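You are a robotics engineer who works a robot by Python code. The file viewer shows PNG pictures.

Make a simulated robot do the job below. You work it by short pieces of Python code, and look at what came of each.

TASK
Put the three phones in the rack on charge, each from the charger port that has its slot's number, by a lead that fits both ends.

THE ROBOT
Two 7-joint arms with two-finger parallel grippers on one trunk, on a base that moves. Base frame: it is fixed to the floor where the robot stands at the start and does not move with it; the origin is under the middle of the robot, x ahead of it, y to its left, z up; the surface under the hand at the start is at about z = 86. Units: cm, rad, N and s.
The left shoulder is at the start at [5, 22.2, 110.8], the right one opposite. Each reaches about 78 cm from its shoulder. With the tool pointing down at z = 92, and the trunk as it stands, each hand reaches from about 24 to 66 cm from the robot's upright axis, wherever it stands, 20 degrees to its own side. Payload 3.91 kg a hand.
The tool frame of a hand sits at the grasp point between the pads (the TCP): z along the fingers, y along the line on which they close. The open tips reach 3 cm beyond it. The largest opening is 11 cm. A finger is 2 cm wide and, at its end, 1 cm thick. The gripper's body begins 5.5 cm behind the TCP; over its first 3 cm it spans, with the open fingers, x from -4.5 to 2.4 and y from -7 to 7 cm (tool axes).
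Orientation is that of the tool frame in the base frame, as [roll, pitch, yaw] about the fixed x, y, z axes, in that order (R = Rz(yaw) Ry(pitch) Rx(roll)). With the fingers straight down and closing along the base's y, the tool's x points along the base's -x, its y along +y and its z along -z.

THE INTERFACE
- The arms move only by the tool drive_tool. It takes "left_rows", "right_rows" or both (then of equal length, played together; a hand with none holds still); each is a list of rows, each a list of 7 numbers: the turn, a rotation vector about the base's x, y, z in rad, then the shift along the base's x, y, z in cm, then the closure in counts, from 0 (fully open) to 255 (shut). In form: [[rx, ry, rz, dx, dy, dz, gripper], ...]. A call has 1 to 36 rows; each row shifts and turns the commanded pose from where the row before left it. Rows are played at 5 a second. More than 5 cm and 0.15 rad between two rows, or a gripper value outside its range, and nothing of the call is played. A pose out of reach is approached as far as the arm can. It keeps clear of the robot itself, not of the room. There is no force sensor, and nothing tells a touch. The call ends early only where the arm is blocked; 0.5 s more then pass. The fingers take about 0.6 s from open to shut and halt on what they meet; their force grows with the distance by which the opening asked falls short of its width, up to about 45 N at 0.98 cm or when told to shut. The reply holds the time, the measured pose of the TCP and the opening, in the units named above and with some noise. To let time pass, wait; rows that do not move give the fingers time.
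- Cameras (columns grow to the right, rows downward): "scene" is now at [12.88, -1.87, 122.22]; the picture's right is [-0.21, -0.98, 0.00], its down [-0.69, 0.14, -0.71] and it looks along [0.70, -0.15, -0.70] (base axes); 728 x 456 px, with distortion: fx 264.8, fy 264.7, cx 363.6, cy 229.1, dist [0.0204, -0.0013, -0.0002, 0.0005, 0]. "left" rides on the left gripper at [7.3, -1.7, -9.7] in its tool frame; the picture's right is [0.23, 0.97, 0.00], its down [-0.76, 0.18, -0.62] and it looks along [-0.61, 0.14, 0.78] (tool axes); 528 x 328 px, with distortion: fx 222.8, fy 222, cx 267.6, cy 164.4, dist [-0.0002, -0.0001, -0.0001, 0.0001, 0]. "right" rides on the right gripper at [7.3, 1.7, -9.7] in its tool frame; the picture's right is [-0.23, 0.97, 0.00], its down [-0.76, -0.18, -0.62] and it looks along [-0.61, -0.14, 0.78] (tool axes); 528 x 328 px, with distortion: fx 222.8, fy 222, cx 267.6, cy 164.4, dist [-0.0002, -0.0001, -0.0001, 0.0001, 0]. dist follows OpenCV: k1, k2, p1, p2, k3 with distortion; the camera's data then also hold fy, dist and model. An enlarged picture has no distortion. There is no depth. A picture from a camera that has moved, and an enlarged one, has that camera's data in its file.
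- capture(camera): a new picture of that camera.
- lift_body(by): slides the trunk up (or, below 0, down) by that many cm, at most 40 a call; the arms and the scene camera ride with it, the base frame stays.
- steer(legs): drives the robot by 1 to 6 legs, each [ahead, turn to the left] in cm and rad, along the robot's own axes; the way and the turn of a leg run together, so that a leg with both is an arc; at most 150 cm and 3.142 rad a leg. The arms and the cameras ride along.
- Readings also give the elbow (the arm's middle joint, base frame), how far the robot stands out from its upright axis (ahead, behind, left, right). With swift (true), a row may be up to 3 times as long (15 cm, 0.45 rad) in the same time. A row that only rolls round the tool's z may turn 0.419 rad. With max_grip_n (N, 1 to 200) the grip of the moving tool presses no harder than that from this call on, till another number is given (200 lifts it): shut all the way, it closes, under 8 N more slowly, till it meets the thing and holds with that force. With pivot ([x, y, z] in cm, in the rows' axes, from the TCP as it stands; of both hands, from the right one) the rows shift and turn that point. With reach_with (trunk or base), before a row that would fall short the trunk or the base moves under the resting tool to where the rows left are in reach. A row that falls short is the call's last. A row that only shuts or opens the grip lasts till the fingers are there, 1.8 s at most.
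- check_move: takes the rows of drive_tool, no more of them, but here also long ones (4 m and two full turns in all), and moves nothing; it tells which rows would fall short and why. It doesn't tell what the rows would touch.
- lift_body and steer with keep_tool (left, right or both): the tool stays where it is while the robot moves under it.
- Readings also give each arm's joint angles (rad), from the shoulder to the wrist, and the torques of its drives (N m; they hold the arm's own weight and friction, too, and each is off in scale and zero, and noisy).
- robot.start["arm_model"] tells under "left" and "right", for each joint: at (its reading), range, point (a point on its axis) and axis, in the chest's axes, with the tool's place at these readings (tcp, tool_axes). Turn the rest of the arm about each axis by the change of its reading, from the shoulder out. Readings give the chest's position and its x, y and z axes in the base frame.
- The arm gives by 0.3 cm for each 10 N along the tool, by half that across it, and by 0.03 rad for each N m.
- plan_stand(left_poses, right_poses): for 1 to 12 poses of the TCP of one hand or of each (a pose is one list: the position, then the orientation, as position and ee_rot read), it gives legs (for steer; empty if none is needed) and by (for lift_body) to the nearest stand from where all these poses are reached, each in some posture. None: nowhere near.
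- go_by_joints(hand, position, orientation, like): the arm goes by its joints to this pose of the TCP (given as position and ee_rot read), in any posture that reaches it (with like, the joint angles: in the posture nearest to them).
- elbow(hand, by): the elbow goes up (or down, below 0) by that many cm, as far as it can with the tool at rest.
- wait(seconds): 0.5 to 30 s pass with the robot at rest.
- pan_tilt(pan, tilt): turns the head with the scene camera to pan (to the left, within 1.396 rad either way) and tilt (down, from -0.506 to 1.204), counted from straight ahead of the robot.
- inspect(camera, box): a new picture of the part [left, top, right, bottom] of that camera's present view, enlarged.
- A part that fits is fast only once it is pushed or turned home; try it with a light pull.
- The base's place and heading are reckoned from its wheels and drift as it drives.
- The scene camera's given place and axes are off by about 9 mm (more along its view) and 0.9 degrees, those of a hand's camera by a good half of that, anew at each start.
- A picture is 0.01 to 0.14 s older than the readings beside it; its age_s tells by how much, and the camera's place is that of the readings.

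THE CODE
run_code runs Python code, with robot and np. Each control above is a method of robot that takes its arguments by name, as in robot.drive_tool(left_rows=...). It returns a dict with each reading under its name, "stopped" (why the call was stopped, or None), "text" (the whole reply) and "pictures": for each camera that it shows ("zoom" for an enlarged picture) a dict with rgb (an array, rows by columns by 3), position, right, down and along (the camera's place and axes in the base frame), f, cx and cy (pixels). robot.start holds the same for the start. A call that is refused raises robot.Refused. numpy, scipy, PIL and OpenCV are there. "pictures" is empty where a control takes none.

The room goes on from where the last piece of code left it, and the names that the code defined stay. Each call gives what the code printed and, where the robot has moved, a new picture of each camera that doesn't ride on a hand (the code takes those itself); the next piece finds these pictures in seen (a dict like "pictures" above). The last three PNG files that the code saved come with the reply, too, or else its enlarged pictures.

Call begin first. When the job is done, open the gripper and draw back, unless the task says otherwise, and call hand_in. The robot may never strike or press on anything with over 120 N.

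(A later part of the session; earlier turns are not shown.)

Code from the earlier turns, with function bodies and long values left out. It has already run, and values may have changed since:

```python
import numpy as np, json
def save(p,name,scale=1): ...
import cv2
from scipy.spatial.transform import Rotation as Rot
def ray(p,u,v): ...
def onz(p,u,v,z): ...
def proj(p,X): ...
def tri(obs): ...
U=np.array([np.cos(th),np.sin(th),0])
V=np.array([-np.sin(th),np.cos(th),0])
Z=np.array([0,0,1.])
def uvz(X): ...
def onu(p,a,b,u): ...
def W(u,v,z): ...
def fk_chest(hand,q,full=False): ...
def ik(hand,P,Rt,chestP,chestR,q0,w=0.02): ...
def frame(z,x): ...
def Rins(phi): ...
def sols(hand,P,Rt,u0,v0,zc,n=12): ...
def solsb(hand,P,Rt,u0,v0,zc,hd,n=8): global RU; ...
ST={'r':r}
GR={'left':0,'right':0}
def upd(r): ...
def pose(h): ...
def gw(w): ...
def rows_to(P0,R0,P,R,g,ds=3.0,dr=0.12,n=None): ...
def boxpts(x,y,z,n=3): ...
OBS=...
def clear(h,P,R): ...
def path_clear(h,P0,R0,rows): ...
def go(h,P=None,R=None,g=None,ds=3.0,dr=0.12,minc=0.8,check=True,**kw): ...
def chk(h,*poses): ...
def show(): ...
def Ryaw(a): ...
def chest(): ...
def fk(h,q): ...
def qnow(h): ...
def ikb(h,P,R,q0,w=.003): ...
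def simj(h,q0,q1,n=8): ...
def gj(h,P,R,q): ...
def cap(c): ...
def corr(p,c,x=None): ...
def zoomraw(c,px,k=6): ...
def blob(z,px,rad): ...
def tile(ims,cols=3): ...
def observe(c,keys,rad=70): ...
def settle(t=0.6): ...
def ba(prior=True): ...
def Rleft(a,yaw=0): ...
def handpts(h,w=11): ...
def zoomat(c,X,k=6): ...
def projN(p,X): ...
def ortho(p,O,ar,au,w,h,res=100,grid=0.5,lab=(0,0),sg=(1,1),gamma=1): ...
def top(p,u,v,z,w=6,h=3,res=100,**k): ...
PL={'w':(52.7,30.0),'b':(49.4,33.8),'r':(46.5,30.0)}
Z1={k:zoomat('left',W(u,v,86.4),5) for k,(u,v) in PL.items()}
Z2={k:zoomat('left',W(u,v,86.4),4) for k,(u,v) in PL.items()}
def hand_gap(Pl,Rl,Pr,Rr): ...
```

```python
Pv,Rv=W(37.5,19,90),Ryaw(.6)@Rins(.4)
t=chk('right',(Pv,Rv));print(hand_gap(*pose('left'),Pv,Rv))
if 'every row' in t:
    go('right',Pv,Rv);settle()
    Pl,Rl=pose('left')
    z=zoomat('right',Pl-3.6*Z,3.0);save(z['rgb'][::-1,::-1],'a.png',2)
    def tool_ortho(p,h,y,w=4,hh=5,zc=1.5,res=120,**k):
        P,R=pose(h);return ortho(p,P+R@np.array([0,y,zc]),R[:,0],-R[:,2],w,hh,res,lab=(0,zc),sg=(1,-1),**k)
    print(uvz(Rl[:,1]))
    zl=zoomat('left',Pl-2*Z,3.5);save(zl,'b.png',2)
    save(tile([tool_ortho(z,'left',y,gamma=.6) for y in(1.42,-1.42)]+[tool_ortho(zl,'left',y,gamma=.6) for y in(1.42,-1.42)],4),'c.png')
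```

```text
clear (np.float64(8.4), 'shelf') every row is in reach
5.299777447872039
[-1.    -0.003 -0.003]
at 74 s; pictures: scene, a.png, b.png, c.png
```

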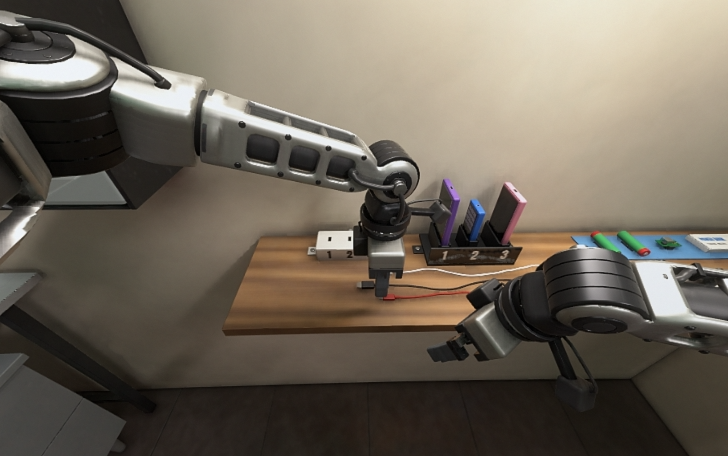

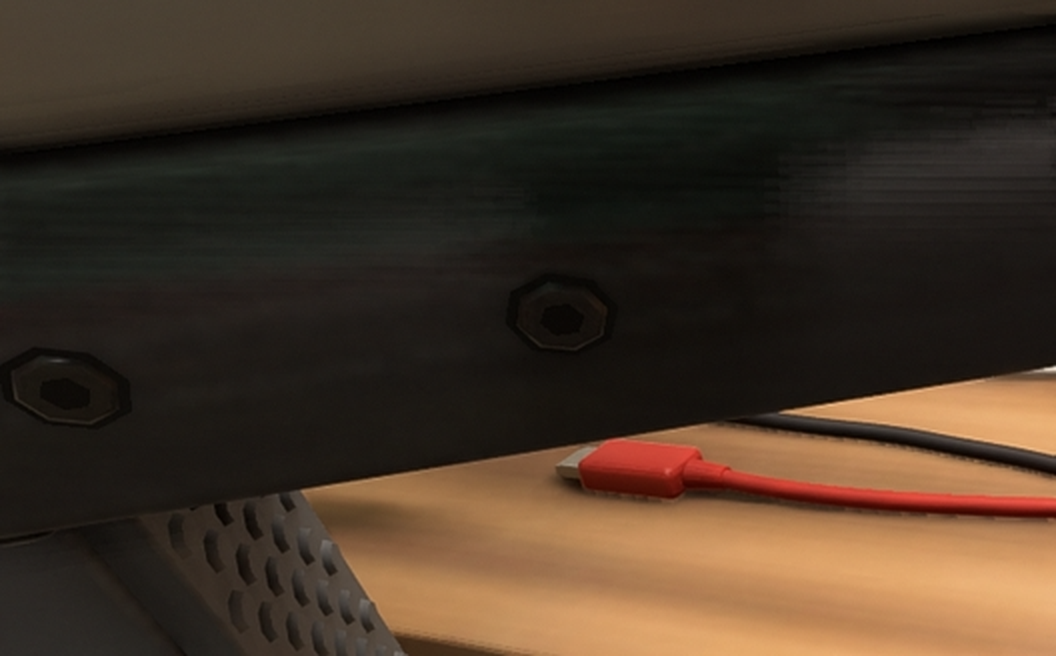

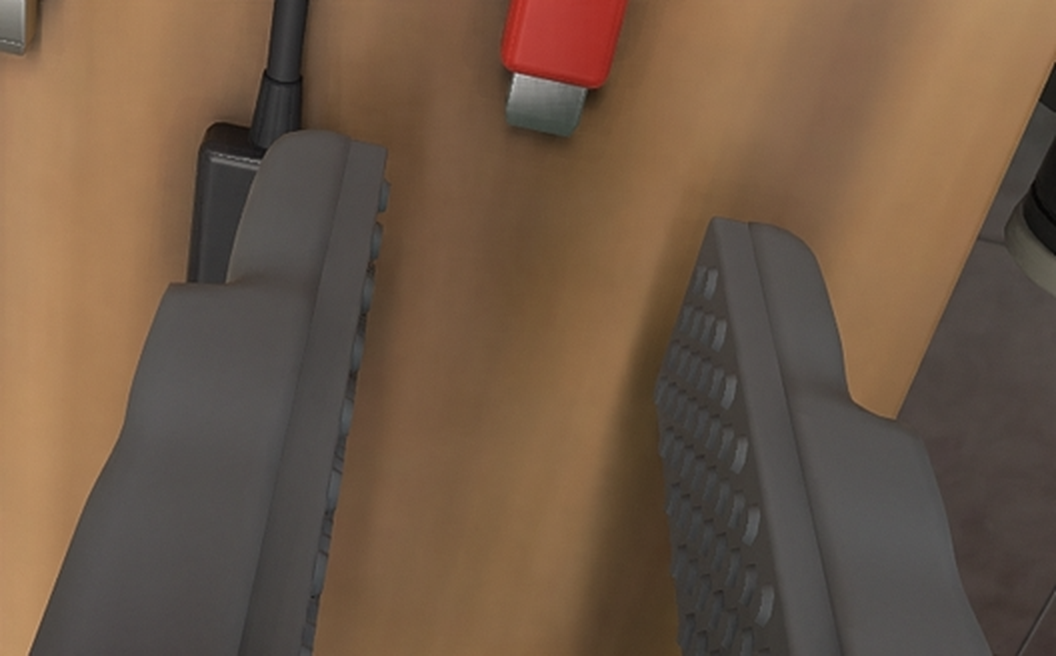

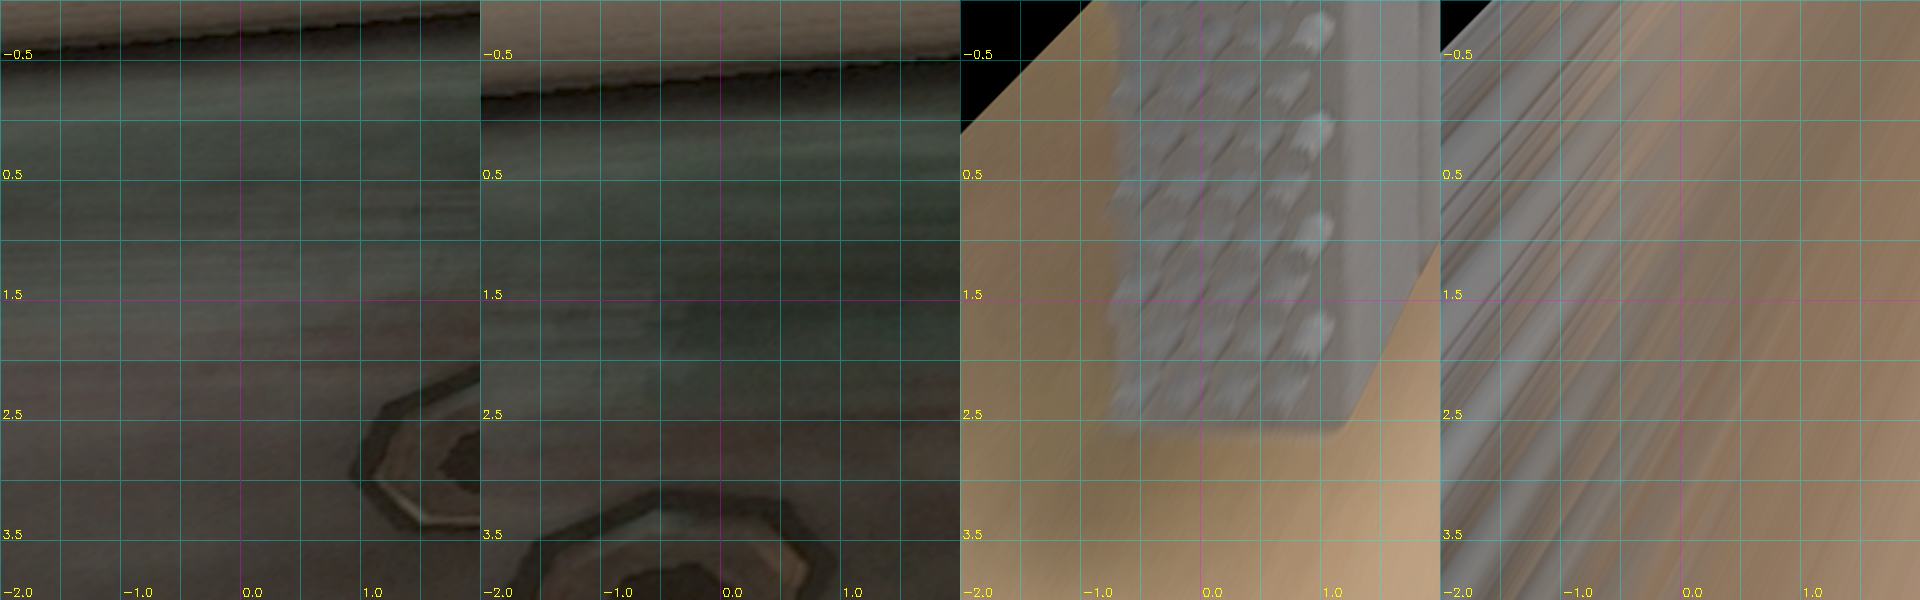

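```python
def front(p,u,v,z,w=6,h=3,res=100,**k): return ortho(p,W(u,v,z),-V,Z,w,h,res,lab=(v,z),sg=(-1,1),**k)
def side(p,u,v,z,w=6,h=3,res=100,**k): return ortho(p,W(u,v,z),U,Z,w,h,res,lab=(u,z),sg=(1,1),**k)
i1=front(z,45.4,30.5,86.5,6,3,140)
Pv,Rv=W(39.5,19,90),Ryaw(.6)@Rins(.7)
t=chk('right',(Pv,Rv));print(hand_gap(*pose('left'),Pv,Rv))
if 'every row' in t:
    go('right',Pv,Rv);settle()
    z=zoomat('right',Pl-4.2*Z,3.0);save(z['rgb'][::-1,::-1],'a.png',2)
    save(tile([i1,front(z,45.4,30.5,86.5,6,3,140),tool_ortho(z,'left',-1.5,gamma=.6),tool_ortho(z,'left',1.5,gamma=.6)],2),'c.png')
```

```text
clear (np.float64(6.7), 'shelf') every row is in reach
6.039129709380932
right off by 0.26 0.005
at 76 s; pictures: scene, a.png, c.png
```

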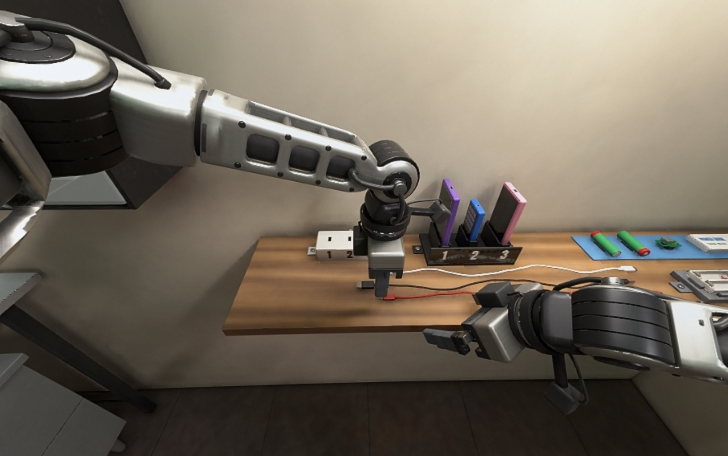

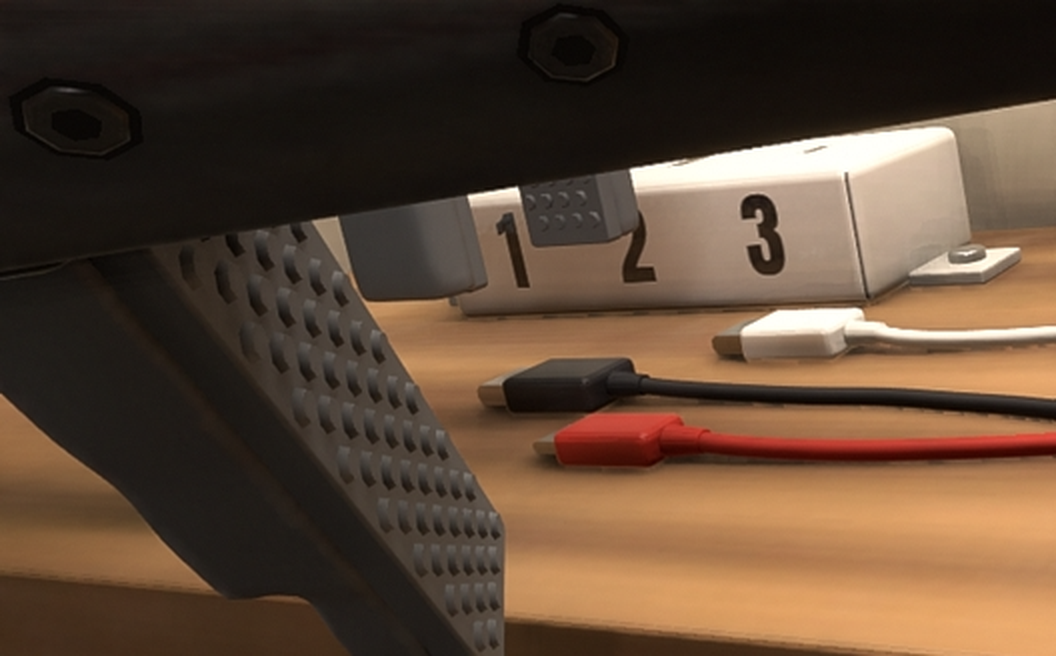

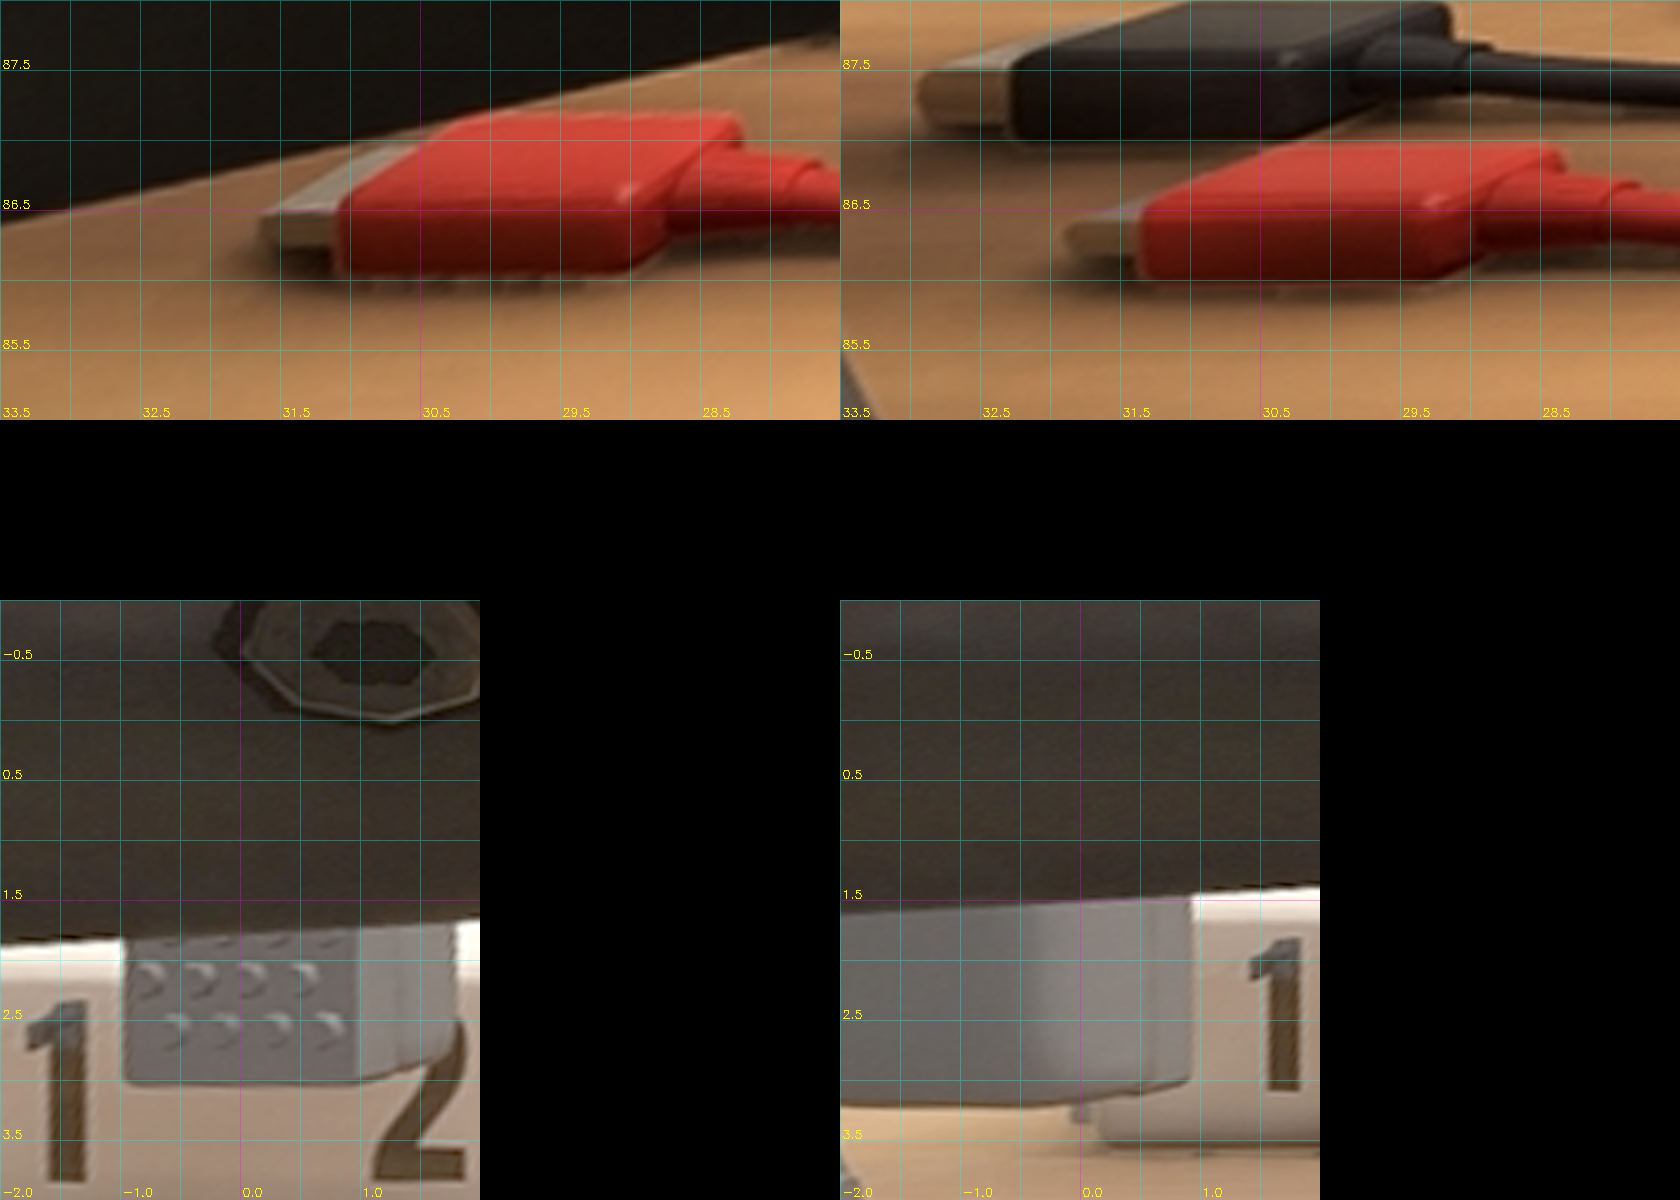

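```python
OBS['charger']=((55.2,62),(30,45),(86,89.6));OBS['ph1']=((54.8,62.5),(17.9,19.2),(86,101.8));OBS['ph2']=((55.5,62),(11.7,13.2),(86,97.8));OBS['ph3']=((55,62.5),(5.8,7),(86,101))
def fine(h,P,R,tol=.05,rtol=.004,n=4,v=False,**kw):
    for i in range(n):
        P0,R0=pose(h);e=np.linalg.norm(P-P0);er=Rot.from_matrix(R@R0.T).magnitude()
        if v: print('  err',uvz(P0-P),round(er,4))
        if e<tol and er<rtol: break
        r=upd(robot.drive_tool(**{h+'_rows':rows_to(P0,R0,P,R,GR[h],1.0,.05)+[[0,0,0,0,0,0,GR[h]]]},**kw))
        if r['stopped']: break
    P0,R0=pose(h);print(h,'fine err',uvz(P0-P),uvz(Rot.from_matrix(R0@R.T).as_rotvec()))
go('left',W(52.07,31.6,92),Rleft(0),g=gw(2.6))
fine('left',W(52.07,31.6,90.4),Rleft(0),v=True)
zl=zoomat('left',W(52.07,31,86.8),3.5);zr=zoomat('right',W(52.07,31,87),5)
save(zl,'a.png',1.5);save(zr['rgb'][::-1,::-1],'b.png',1.5);save(tile([top(zl,52.07,30.5,86.8,6,4),front(zr,51.27,30.5,87,6,4)],2),'c.png')
```

```text
err [ 0.038 -0.127  1.42 ] 0.0057
  err [0.121 0.037 0.04 ] 0.0066
  err [-0.052 -0.098 -0.09 ] 0.0078
  err [ 0.014 -0.03   0.16 ] 0.0034
left fine err [ 0.213  0.081 -0.11 ] [-0.007  0.009  0.003]
at 80 s; pictures: scene, a.png, b.png, c.png
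```

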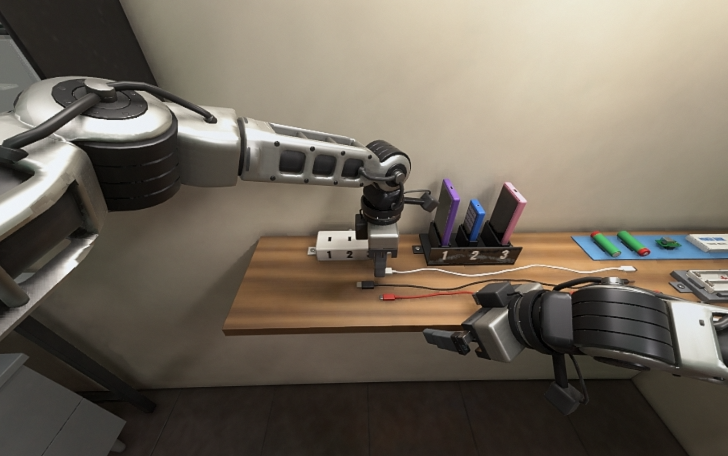

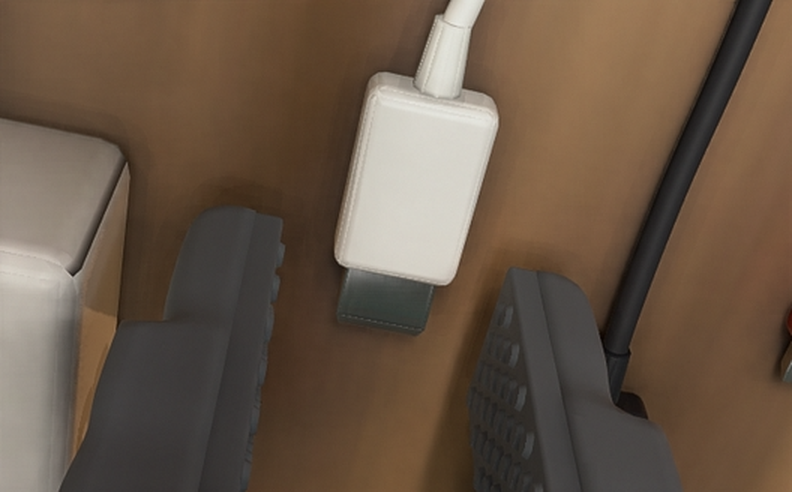

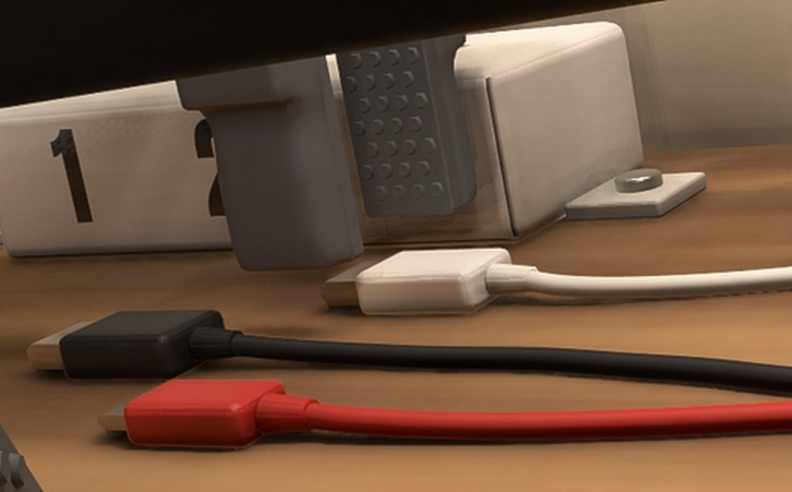

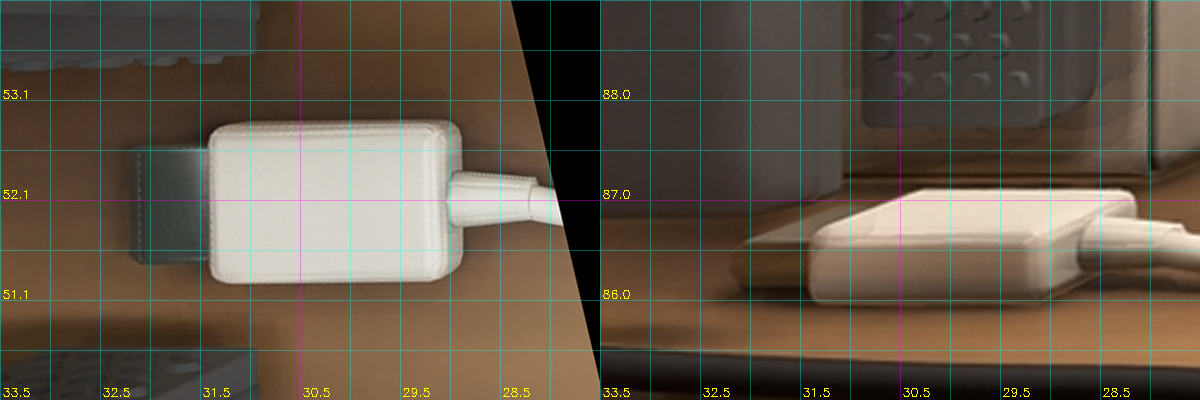

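```python
def step(h,d=(0,0,0),rv=(0,0,0),n=1,pad=0,**kw):
    d=W(*d);rv=W(*rv)
    rows=[[*map(float,rv/n),*map(float,d/n),float(GR[h])]]*n+[[0,0,0,0,0,0,float(GR[h])]]*pad
    return upd(robot.drive_tool(**{h+'_rows':rows},**kw))
P0,R0=pose('right')
def rep(tag):
    P,R=pose('right');print(tag,uvz(P-P0),uvz(Rot.from_matrix(R@R0.T).as_rotvec()),ST['r']['chest position'],uvz(pose('left')[0]),ST['r']['time_s'])
for i in range(3): step('right');rep('zero')
settle();rep('wait')
for i in range(5): step('right',(0,0,.05));rep('z+.05')
for i in range(5): step('right',(0,-.05,0));rep('v-.05')
for i in range(3): step('right',(0,.05,0));rep('v+.05')
for i in range(3): step('right',(0,0,.3));rep('z+.3')
settle();rep('wait')
```

```text
zero [0. 0. 0.] [0. 0. 0.] [11.62, 33.39, 114.95] [52.281 31.691 90.28 ] 80.1
zero [0. 0. 0.] [0. 0. 0.] [11.62, 33.39, 114.95] [52.281 31.691 90.29 ] 80.4
zero [0. 0. 0.] [0. 0. 0.] [11.62, 33.39, 114.95] [52.281 31.691 90.29 ] 80.7
wait [0. 0. 0.] [0. 0. 0.] [11.62, 33.39, 114.95] [52.29  31.693 90.3  ] 81.3
z+.05 [-0.204  0.032  0.21 ] [0. 0. 0.] [11.62, 33.39, 114.95] [52.281 31.691 90.3  ] 81.8
z+.05 [-0.194  0.034  0.22 ] [-0.001 -0.001 -0.   ] [11.62, 33.39, 114.95] [52.281 31.691 90.29 ] 82.1
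z+.05 [-0.194  0.034  0.22 ] [-0.001 -0.001 -0.   ] [11.62, 33.39, 114.95] [52.281 31.691 90.29 ] 82.4
z+.05 [-0.092 -0.085  0.22 ] [-0.001 -0.001 -0.002] [11.62, 33.39, 114.95] [52.281 31.691 90.29 ] 82.8
z+.05 [ 0.017 -0.027  0.25 ] [-0.001 -0.001 -0.002] [11.62, 33.39, 114.95] [52.281 31.691 90.29 ] 83.3
v-.05 [ 0.024 -0.015  0.27 ] [-0.001 -0.001 -0.002] [11.62, 33.39, 114.95] [52.281 31.691 90.3  ] 83.6
v-.05 [ 0.01  -0.039  0.31 ] [ 0.     0.    -0.001] [11.62, 33.39, 114.95] [52.281 31.691 90.3  ] 84.1
v-.05 [-0.088 -0.187  0.24 ] [-0.002 -0.    -0.   ] [11.61, 33.39, 114.95] [52.281 31.691 90.3  ] 84.8
v-.05 [-0.022 -0.036  0.34 ] [-0.    -0.001 -0.002] [11.62, 33.39, 114.95] [52.281 31.691 90.3  ] 85.1
v-.05 [-0.119 -0.267  0.39 ] [ 0.     0.    -0.001] [11.62, 33.39, 114.95] [52.281 31.691 90.3  ] 85.5
v+.05 [ 0.012 -0.255  0.36 ] [ 0.002  0.    -0.001] [11.62, 33.39, 114.95] [52.281 31.691 90.3  ] 86.0
v+.05 [-0.03  -0.213  0.33 ] [ 0.001 -0.     0.001] [11.63, 33.39, 114.95] [52.281 31.691 90.29 ] 86.5
v+.05 [-0.039 -0.216  0.31 ] [ 0.     0.    -0.001] [11.62, 33.39, 114.95] [52.281 31.691 90.3  ] 86.8
z+.3 [-0.114 -0.039  0.72 ] [ 0.001  0.    -0.   ] [11.62, 33.38, 114.95] [52.283 31.681 90.29 ] 87.5
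z+.3 [-0.027 -0.223  0.87 ] [-0.    -0.001 -0.002] [11.62, 33.39, 114.95] [52.281 31.691 90.3  ] 87.9
z+.3 [-0.107 -0.109  1.15 ] [ 0.001 -0.    -0.002] [11.62, 33.39, 114.95] [52.281 31.691 90.29 ] 88.5
wait [-0.107 -0.109  1.16 ] [ 0.001 -0.001 -0.003] [11.62, 33.39, 114.95] [52.281 31.691 90.3  ] 89.1
at 89 s; pictures: scene
```

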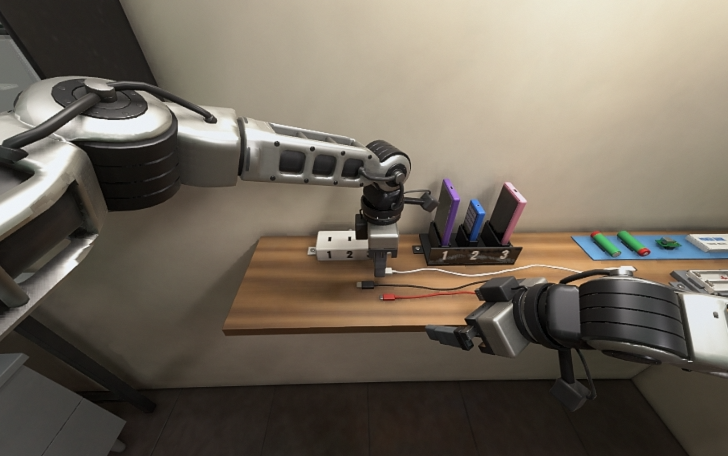

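```python
CMD={}
def resetcmd(h): P,R=pose(h);CMD[h]=[P,R,1]
for h in('left','right'): resetcmd(h)
def drv(h,rows,free=True,**kw):
    r=upd(robot.drive_tool(**{h+'_rows':rows},**kw))
    P,R,n=CMD[h];mv=False
    for q in rows:
        R=Rot.from_rotvec(q[:3]).as_matrix()@R;P=P+np.array(q[3:6]);mv=mv or np.abs(q[:6]).max()>0
    CMD[h]=[P,R,n]
    if r['stopped']: resetcmd(h);print(r['text'][:400]);return r
    if free and mv:
        Pm,Rm=pose(h)
        if np.linalg.norm(Pm-P)>.6: print('CMD mismatch',uvz(Pm-P));resetcmd(h);return r
        n=min(n+1,12);CMD[h]=[P+(Pm-P)/n,Rot.from_rotvec(Rot.from_matrix(Rm@R.T).as_rotvec()/n).as_matrix()@R,n]
    return r
def go(h,P=None,R=None,g=None,ds=3.0,dr=0.12,minc=0.8,free=True,**kw):
    P0,R0,_=CMD[h]; P=P0 if P is None else np.array(P,float); R=R0 if R is None else R
    if g is not None: GR[h]=g
    rows=rows_to(P0,R0,P,R,GR[h],ds,dr)
    c=path_clear(h,P0,R0,rows)
    if c[0]<minc: raise Exception(f'clearance {c}')
    for i in range(0,len(rows),35):
        last=i+35>=len(rows)
        r=drv(h,rows[i:i+35]+([[0,0,0,0,0,0,float(GR[h])]] if last else []),free=free and last,**kw)
        if r['stopped']: raise Exception('stopped '+str(r['stopped']))
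    return r
def fine(h,P,R,tol=.08,rtol=.012,n=10,v=False,wt=(1,1,1),**kw):
    for i in range(n+1):
        P0,R0=pose(h);e=np.linalg.norm(uvz(P-P0)*wt);er=Rot.from_matrix(R@R0.T).magnitude()
        if v: print('  err',uvz(P0-P),round(er,4))
        if (e<tol and er<rtol) or i==n: break
        go(h,P+W(0,0,.01*(-1)**i),R,ds=1.0,dr=.05,minc=-9,**kw)
    print(h,'fine',i,'err',uvz(P0-P),uvz(Rot.from_matrix(R0@R.T).as_rotvec()))
def grip(h,w,N=None):
    GR[h]=gw(w);kw={} if N is None else dict(max_grip_n=N)
    r=drv(h,[[0,0,0,0,0,0,GR[h]]]*2,**kw);print(h,'width',r[h+'_gripper_width']);return r
def gj(h,P,R,q):
    r=upd(robot.go_by_joints(hand=h,position=list(map(float,P)),orientation=list(map(float,Rot.from_matrix(R).as_euler('xyz'))),like=list(map(float,q))));settle();resetcmd(h);return r
for k in range(4): go('left',W(52.05,31.5,90.2-.15*k),Rleft(0));print(uvz(pose('left')[0]))
fine('left',W(52.05,31.5,89.15),Rleft(0),v=True,tol=.09)
zl=zoomat('left',W(52.07,31,86.8),3.5);zr=zoomat('right',W(52.07,31,87),5)
save(zl,'a.png',1.5);save(zr['rgb'][::-1,::-1],'b.png',1.5)
```

```text
[51.87  31.434 90.09 ]
[51.919 31.488 90.01 ]
[52.101 31.461 90.   ]
[52.04  31.415 89.74 ]
  err [-0.01  -0.085  0.59 ] 0.0034
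  err [-0.041 -0.042  0.01 ] 0.005
left fine 1 err [-0.041 -0.042  0.01 ] [-0.005  0.001 -0.   ]
at 92 s; pictures: scene, a.png, b.png
```

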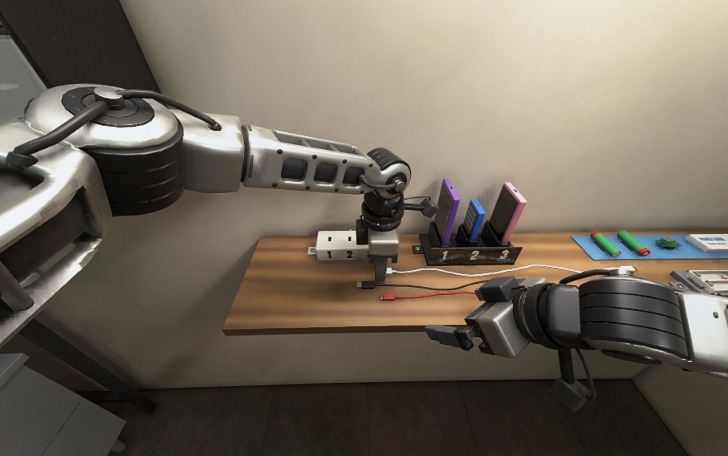

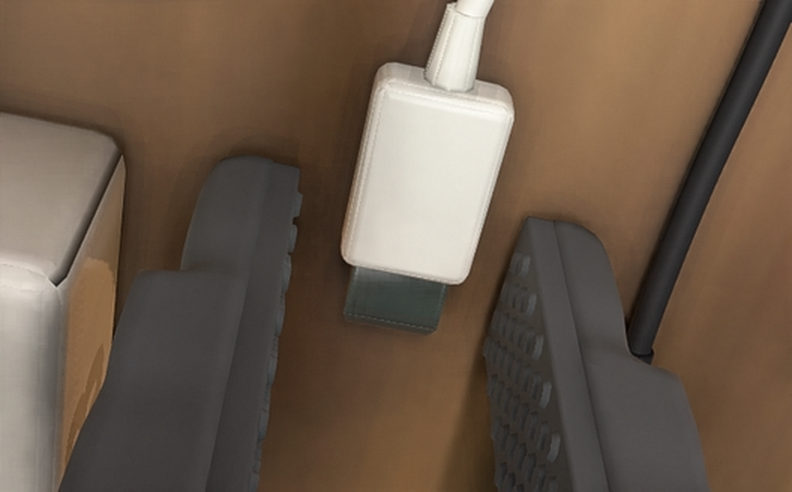

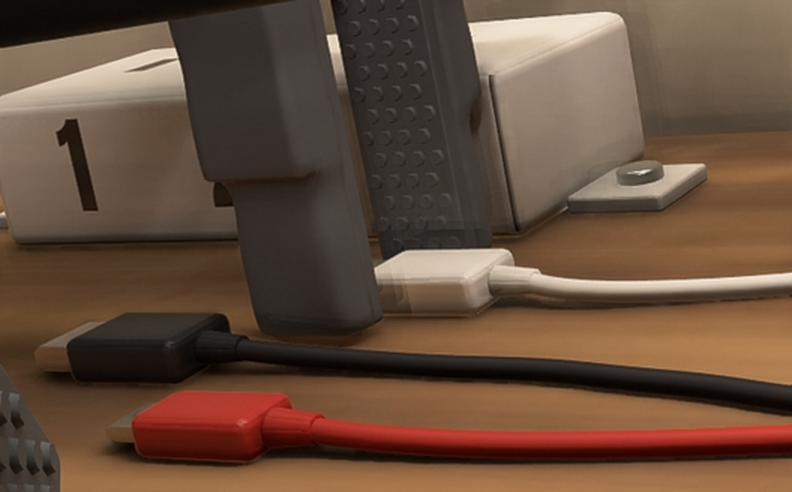

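```python
grip('left',0,25)
zl=zoomat('left',W(52.07,31,86.8),3.5);zr=zoomat('right',W(52.07,31,87),5)
go('left',W(51.5,31.5,92),ds=1)
def tpt(h,x,y,z): P,R=pose(h);return P+R@np.array([x,y,z])
zl2=zoomat('left',tpt('left',1.2,0,2.5),3.5);zr2=zoomat('right',tpt('left',1.2,0,2.5),5)
save(tile([zl['rgb'],zr['rgb'][::-1,::-1],zl2['rgb'],zr2['rgb'][::-1,::-1]],2),'a.png',1.3);show()
```

```text
left width 1.5
left [51.415 31.527 92.04 ] z [ 0.001 -0.007 -1.   ] x [ 0.002 -1.     0.007] w 1.5 q [ 1.737  0.035 -1.965  1.236 -1.272  1.262 -0.429] el [ 38.223  56.064 119.25 ]
right [39.578 18.847 91.03 ] z [ 0.528  0.362 -0.768] x [-0.635 -0.432 -0.64 ] w 11.01 q [ 1.     1.208 -1.389  2.45   0.702 -0.956  0.785] el [ 17.642 -14.563 108.74 ]
chest [11.62, 33.38, 114.95] t 94.2
at 94 s; pictures: scene, a.png
```

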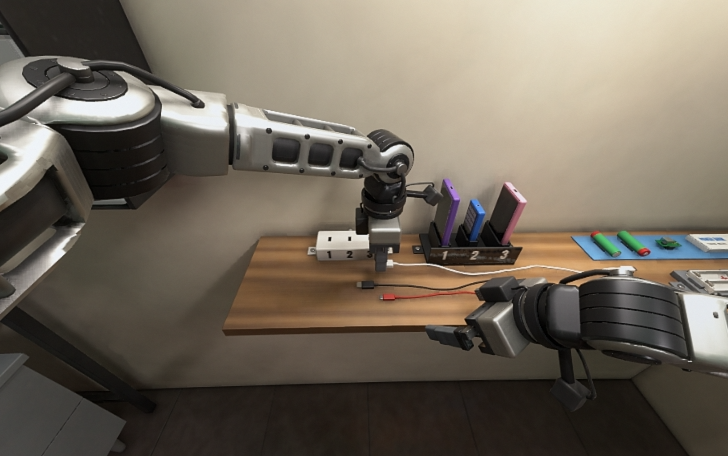

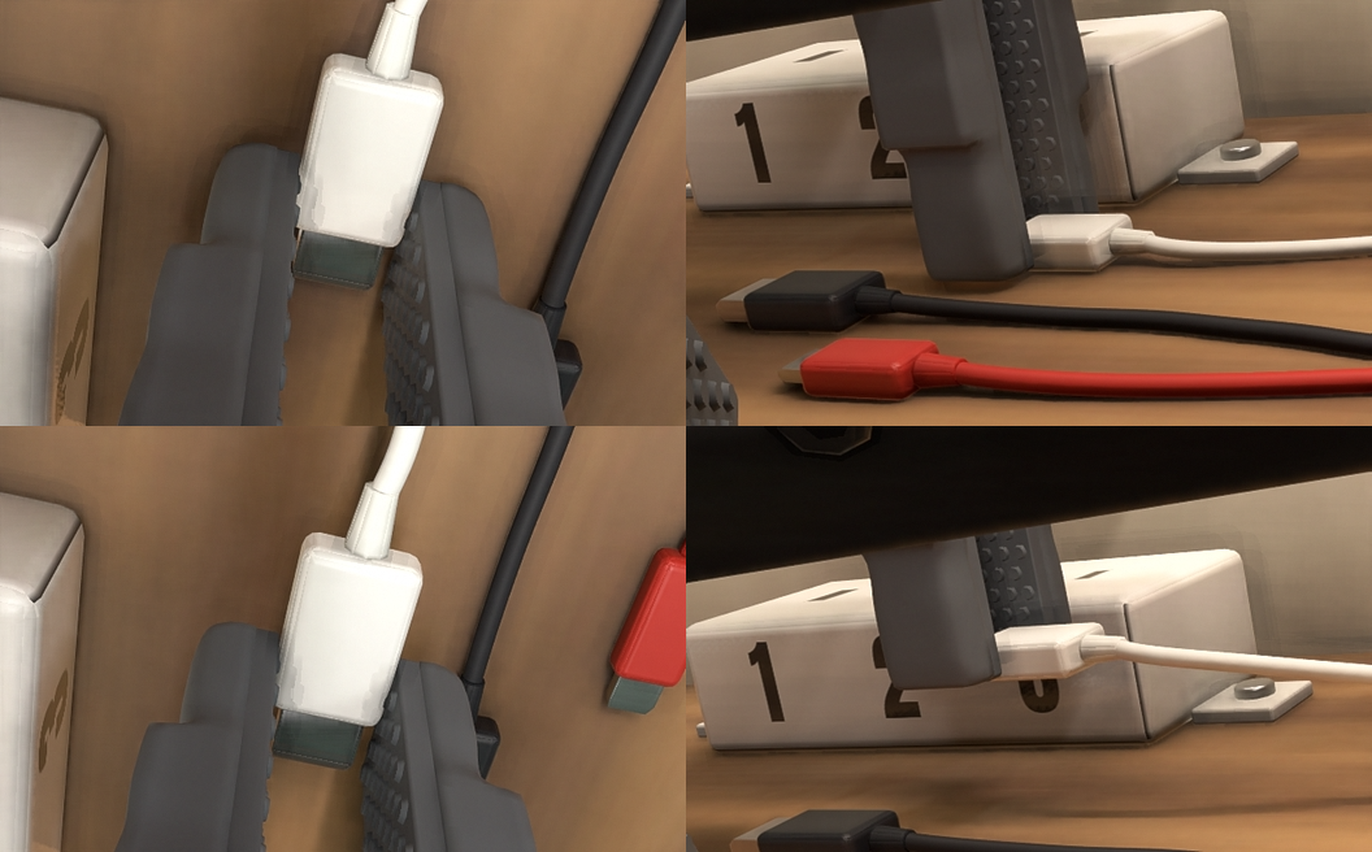

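```python
chk('left',(W(50.5,33,95),Rleft(.7)),(W(49.5,35,97.5),Rleft(np.pi/2)))
go('left',W(50.5,33,95),Rleft(.7),dr=.08)
S1=cap('scene')
go('left',W(49.5,35,97.5),Rleft(np.pi/2),dr=.08);settle()
zl2=zoomat('left',tpt('left',1.2,0,2.5),2.5)
def scz(u,v,z,k=2.5): return zoomat('scene',W(u,v,z),k)
save(zl2,'a.png',1.3);save(scz(50,22,92),'b.png',1.3);show()
```

```text
clear (np.float64(3.3), 'ph1') clear (np.float64(2.8), 'charger') every row is in reach
left [49.472 35.043 97.51 ] z [ 0.007 -1.     0.004] x [-0.006  0.004  1.   ] w 1.5 q [ 0.827  0.639 -1.072  1.56  -0.562  0.773 -1.588] el [27.811 73.46  98.97 ]
right [39.578 18.847 91.03 ] z [ 0.528  0.362 -0.768] x [-0.635 -0.432 -0.64 ] w 11.01 q [ 1.021  1.21  -1.412  2.45   0.7   -0.951  0.792] el [ 17.825 -14.301 108.62 ]
chest [11.62, 33.39, 114.96] t 99.9
at 100 s; pictures: scene, a.png, b.png
```

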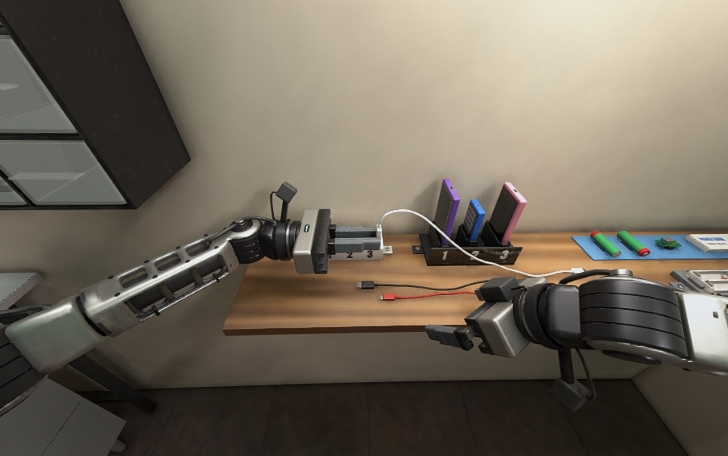

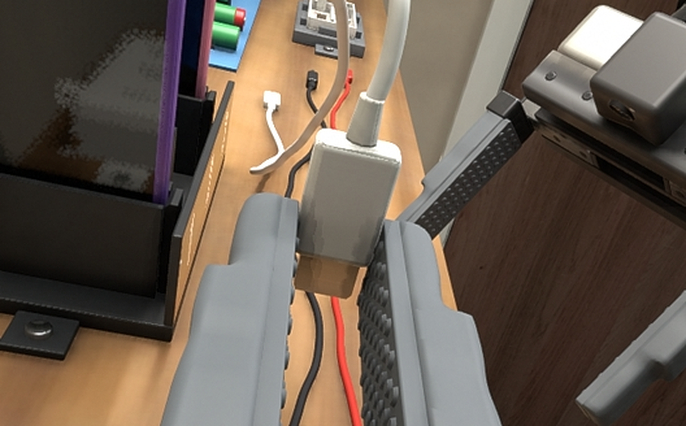

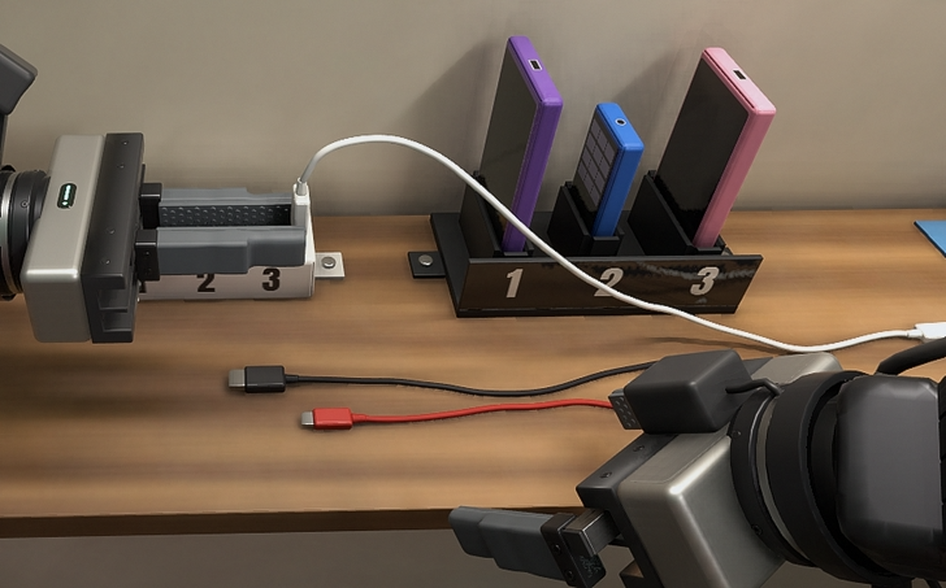

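```python
PHI=np.pi/4
def Btarget(hA,xa,za,ya=0,back=0,phi=PHI):
    PA,RA=pose(hA);apex=PA+RA@np.array([xa,ya,za])
    RB=Rins(phi);return apex-RB@np.array([1,0,3+back]),RB
PB,RB=Btarget('left',.7,2.78);print(uvz(PB))
chk('right',(W(41,22,97),Ryaw(.3)@Rins(.75)),(W(42,29,97),Ryaw(.1)@Rins(.85)))
print(hand_gap(*pose('left'),PB,RB))
go('right',W(41,22,97),Ryaw(.3)@Rins(.75));go('right',W(42,29,97),Ryaw(.1)@Rins(.85))
Rr=Rot.from_rotvec(V*.7).as_matrix()@Rleft(np.pi/2);print(uvz(Rr[:,0]))
go('left',W(49.5,35,98),Rr);settle()
z1=zoomat('right',tpt('left',-.6,0,2.78),6);save(z1['rgb'][::-1,::-1],'a.png',2)
z2=zoomat('right',tpt('left',-.6,0,2.78),2);save(z2['rgb'][::-1,::-1],'b.png',1.5);show()
```

```text
[ 48.073  32.266 101.048]
clear (np.float64(9.7), 'shelf') clear (np.float64(12.7), 'ph1') every row is in reach
3.6093598535976286
[ 0.644 -0.     0.765]
left [49.384 35.104 98.01 ] z [-0.004 -1.    -0.001] x [ 0.641 -0.003  0.768] w 1.5 q [ 0.946  0.679 -1.234  1.567 -0.387  0.735 -0.995] el [ 29.214  73.828 101.18 ]
right [41.905 29.036 96.99 ] z [ 0.75   0.071 -0.658] x [-0.654 -0.069 -0.753] w 11.01 q [ 1.117  0.504 -1.41   2.389  0.367 -1.824  1.466] el [ 31.706  -0.228 103.3  ]
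chest [11.62, 33.39, 114.91] t 104.9
at 105 s; pictures: scene, a.png, b.png
```

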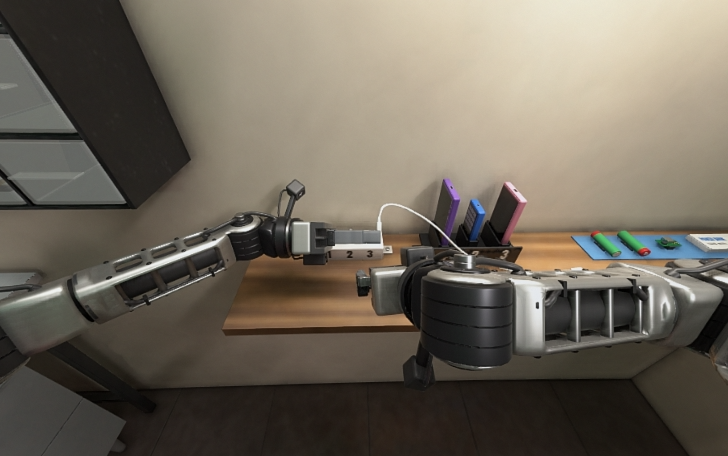

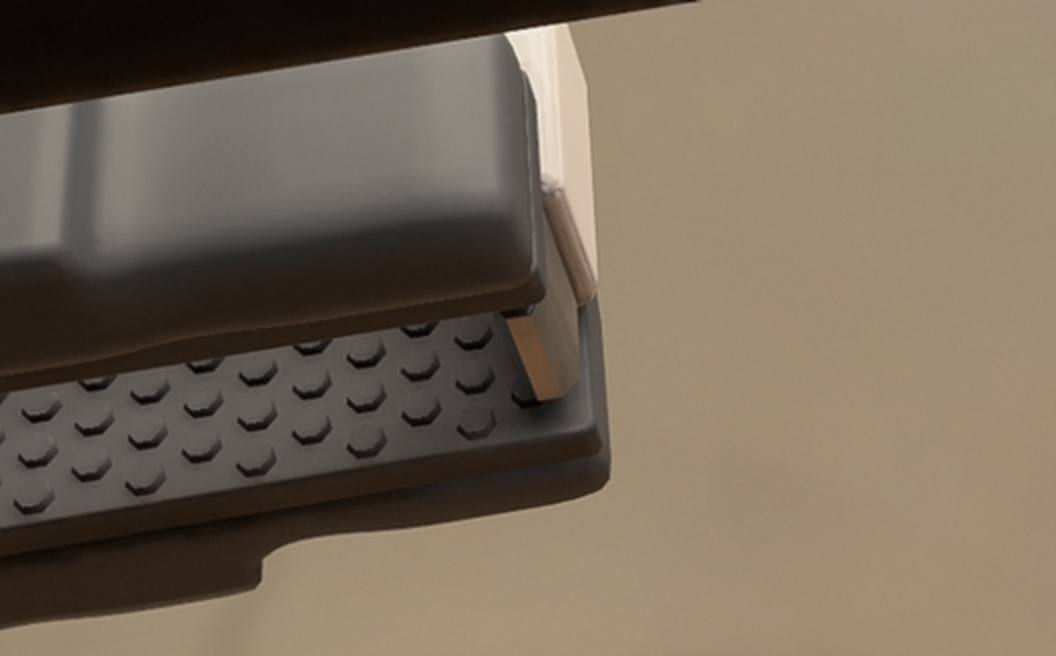

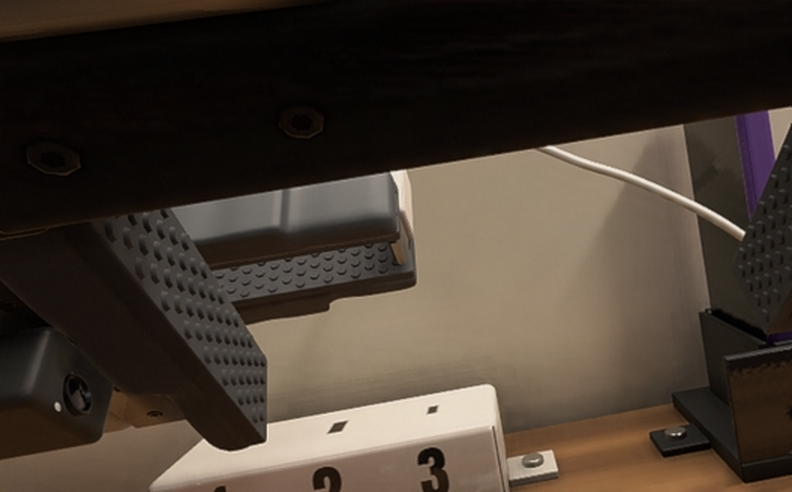

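```python
go('left',W(49.5,35,97.5),Rleft(np.pi/2))
PB,RB=Btarget('left',.7,2.78,back=3.0)
go('right',W(42,30,103),RB,g=gw(2.4))
chk('right',(PB,RB),Btarget('left',.7,2.78))
go('right',PB,RB)
def both(X,kl=3.5,kr=3.5,name='a.png',sc=1.5):
    zl=zoomat('left',X,kl);zr=zoomat('right',X,kr)
    def up(z): return z['rgb'] if z['down'][2]<0 else z['rgb'][::-1,::-1]
    save(tile([up(zl),up(zr)],2),name,sc);return zl,zr
zl,zr=both(tpt('left',1.8,0,2.78));show()
```

```text
clear (np.float64(14.1), 'ph1') clear (np.float64(11.5), 'ph1') every row is in reach
left [49.474 34.91  97.6  ] z [-0.001 -1.     0.   ] x [-0.002  0.     1.   ] w 1.5 q [ 0.85   0.646 -1.093  1.564 -0.545  0.775 -1.588] el [28.064 73.77  99.13 ]
right [ 45.872  32.482 103.18 ] z [ 0.708 -0.003 -0.707] x [-0.707  0.003 -0.708] w 2.38 q [ 1.48   0.342 -1.417  2.145  0.77  -1.822  1.613] el [ 36.299   4.352 112.11 ]
chest [11.67, 33.41, 114.55] t 108.5
at 109 s; pictures: scene, a.png
```

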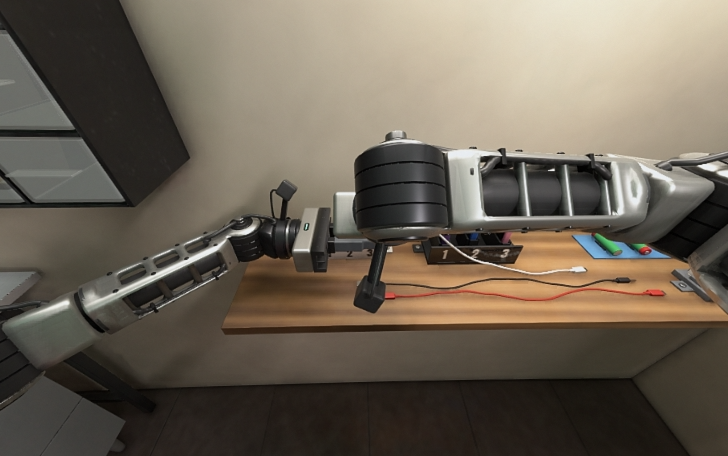

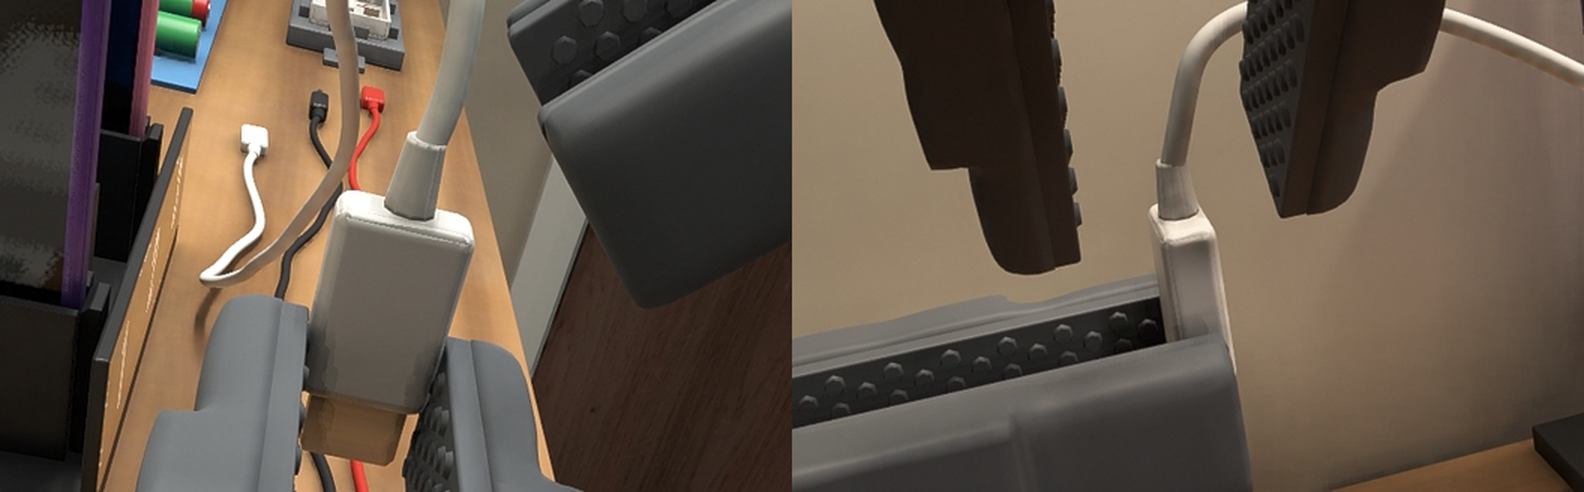

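```python
PB,RB=Btarget('left',.72,2.78,back=0.6);go('right',PB,RB,ds=.8)
PB,RB=Btarget('left',.72,2.78);fine('right',PB,RB,tol=.09)
X=tpt('left',1.6,0,2.78);zl,zr=both(X)
u_,v_,z_=uvz(X);print(uvz(X),'apex',uvz(tpt('right',1,0,3)))
save(tile([side(zl,u_,v_+.4,z_,5,5),front(zr,u_-.8,v_,z_,5,5)],2),'b.png',1.3)
```

```text
right fine 6 err [-0.05  -0.069 -0.008] [ 0.    -0.004 -0.002]
[49.48  32.144 99.14 ] apex [49.437 32.073 98.257]
at 113 s; pictures: scene, a.png, b.png
```

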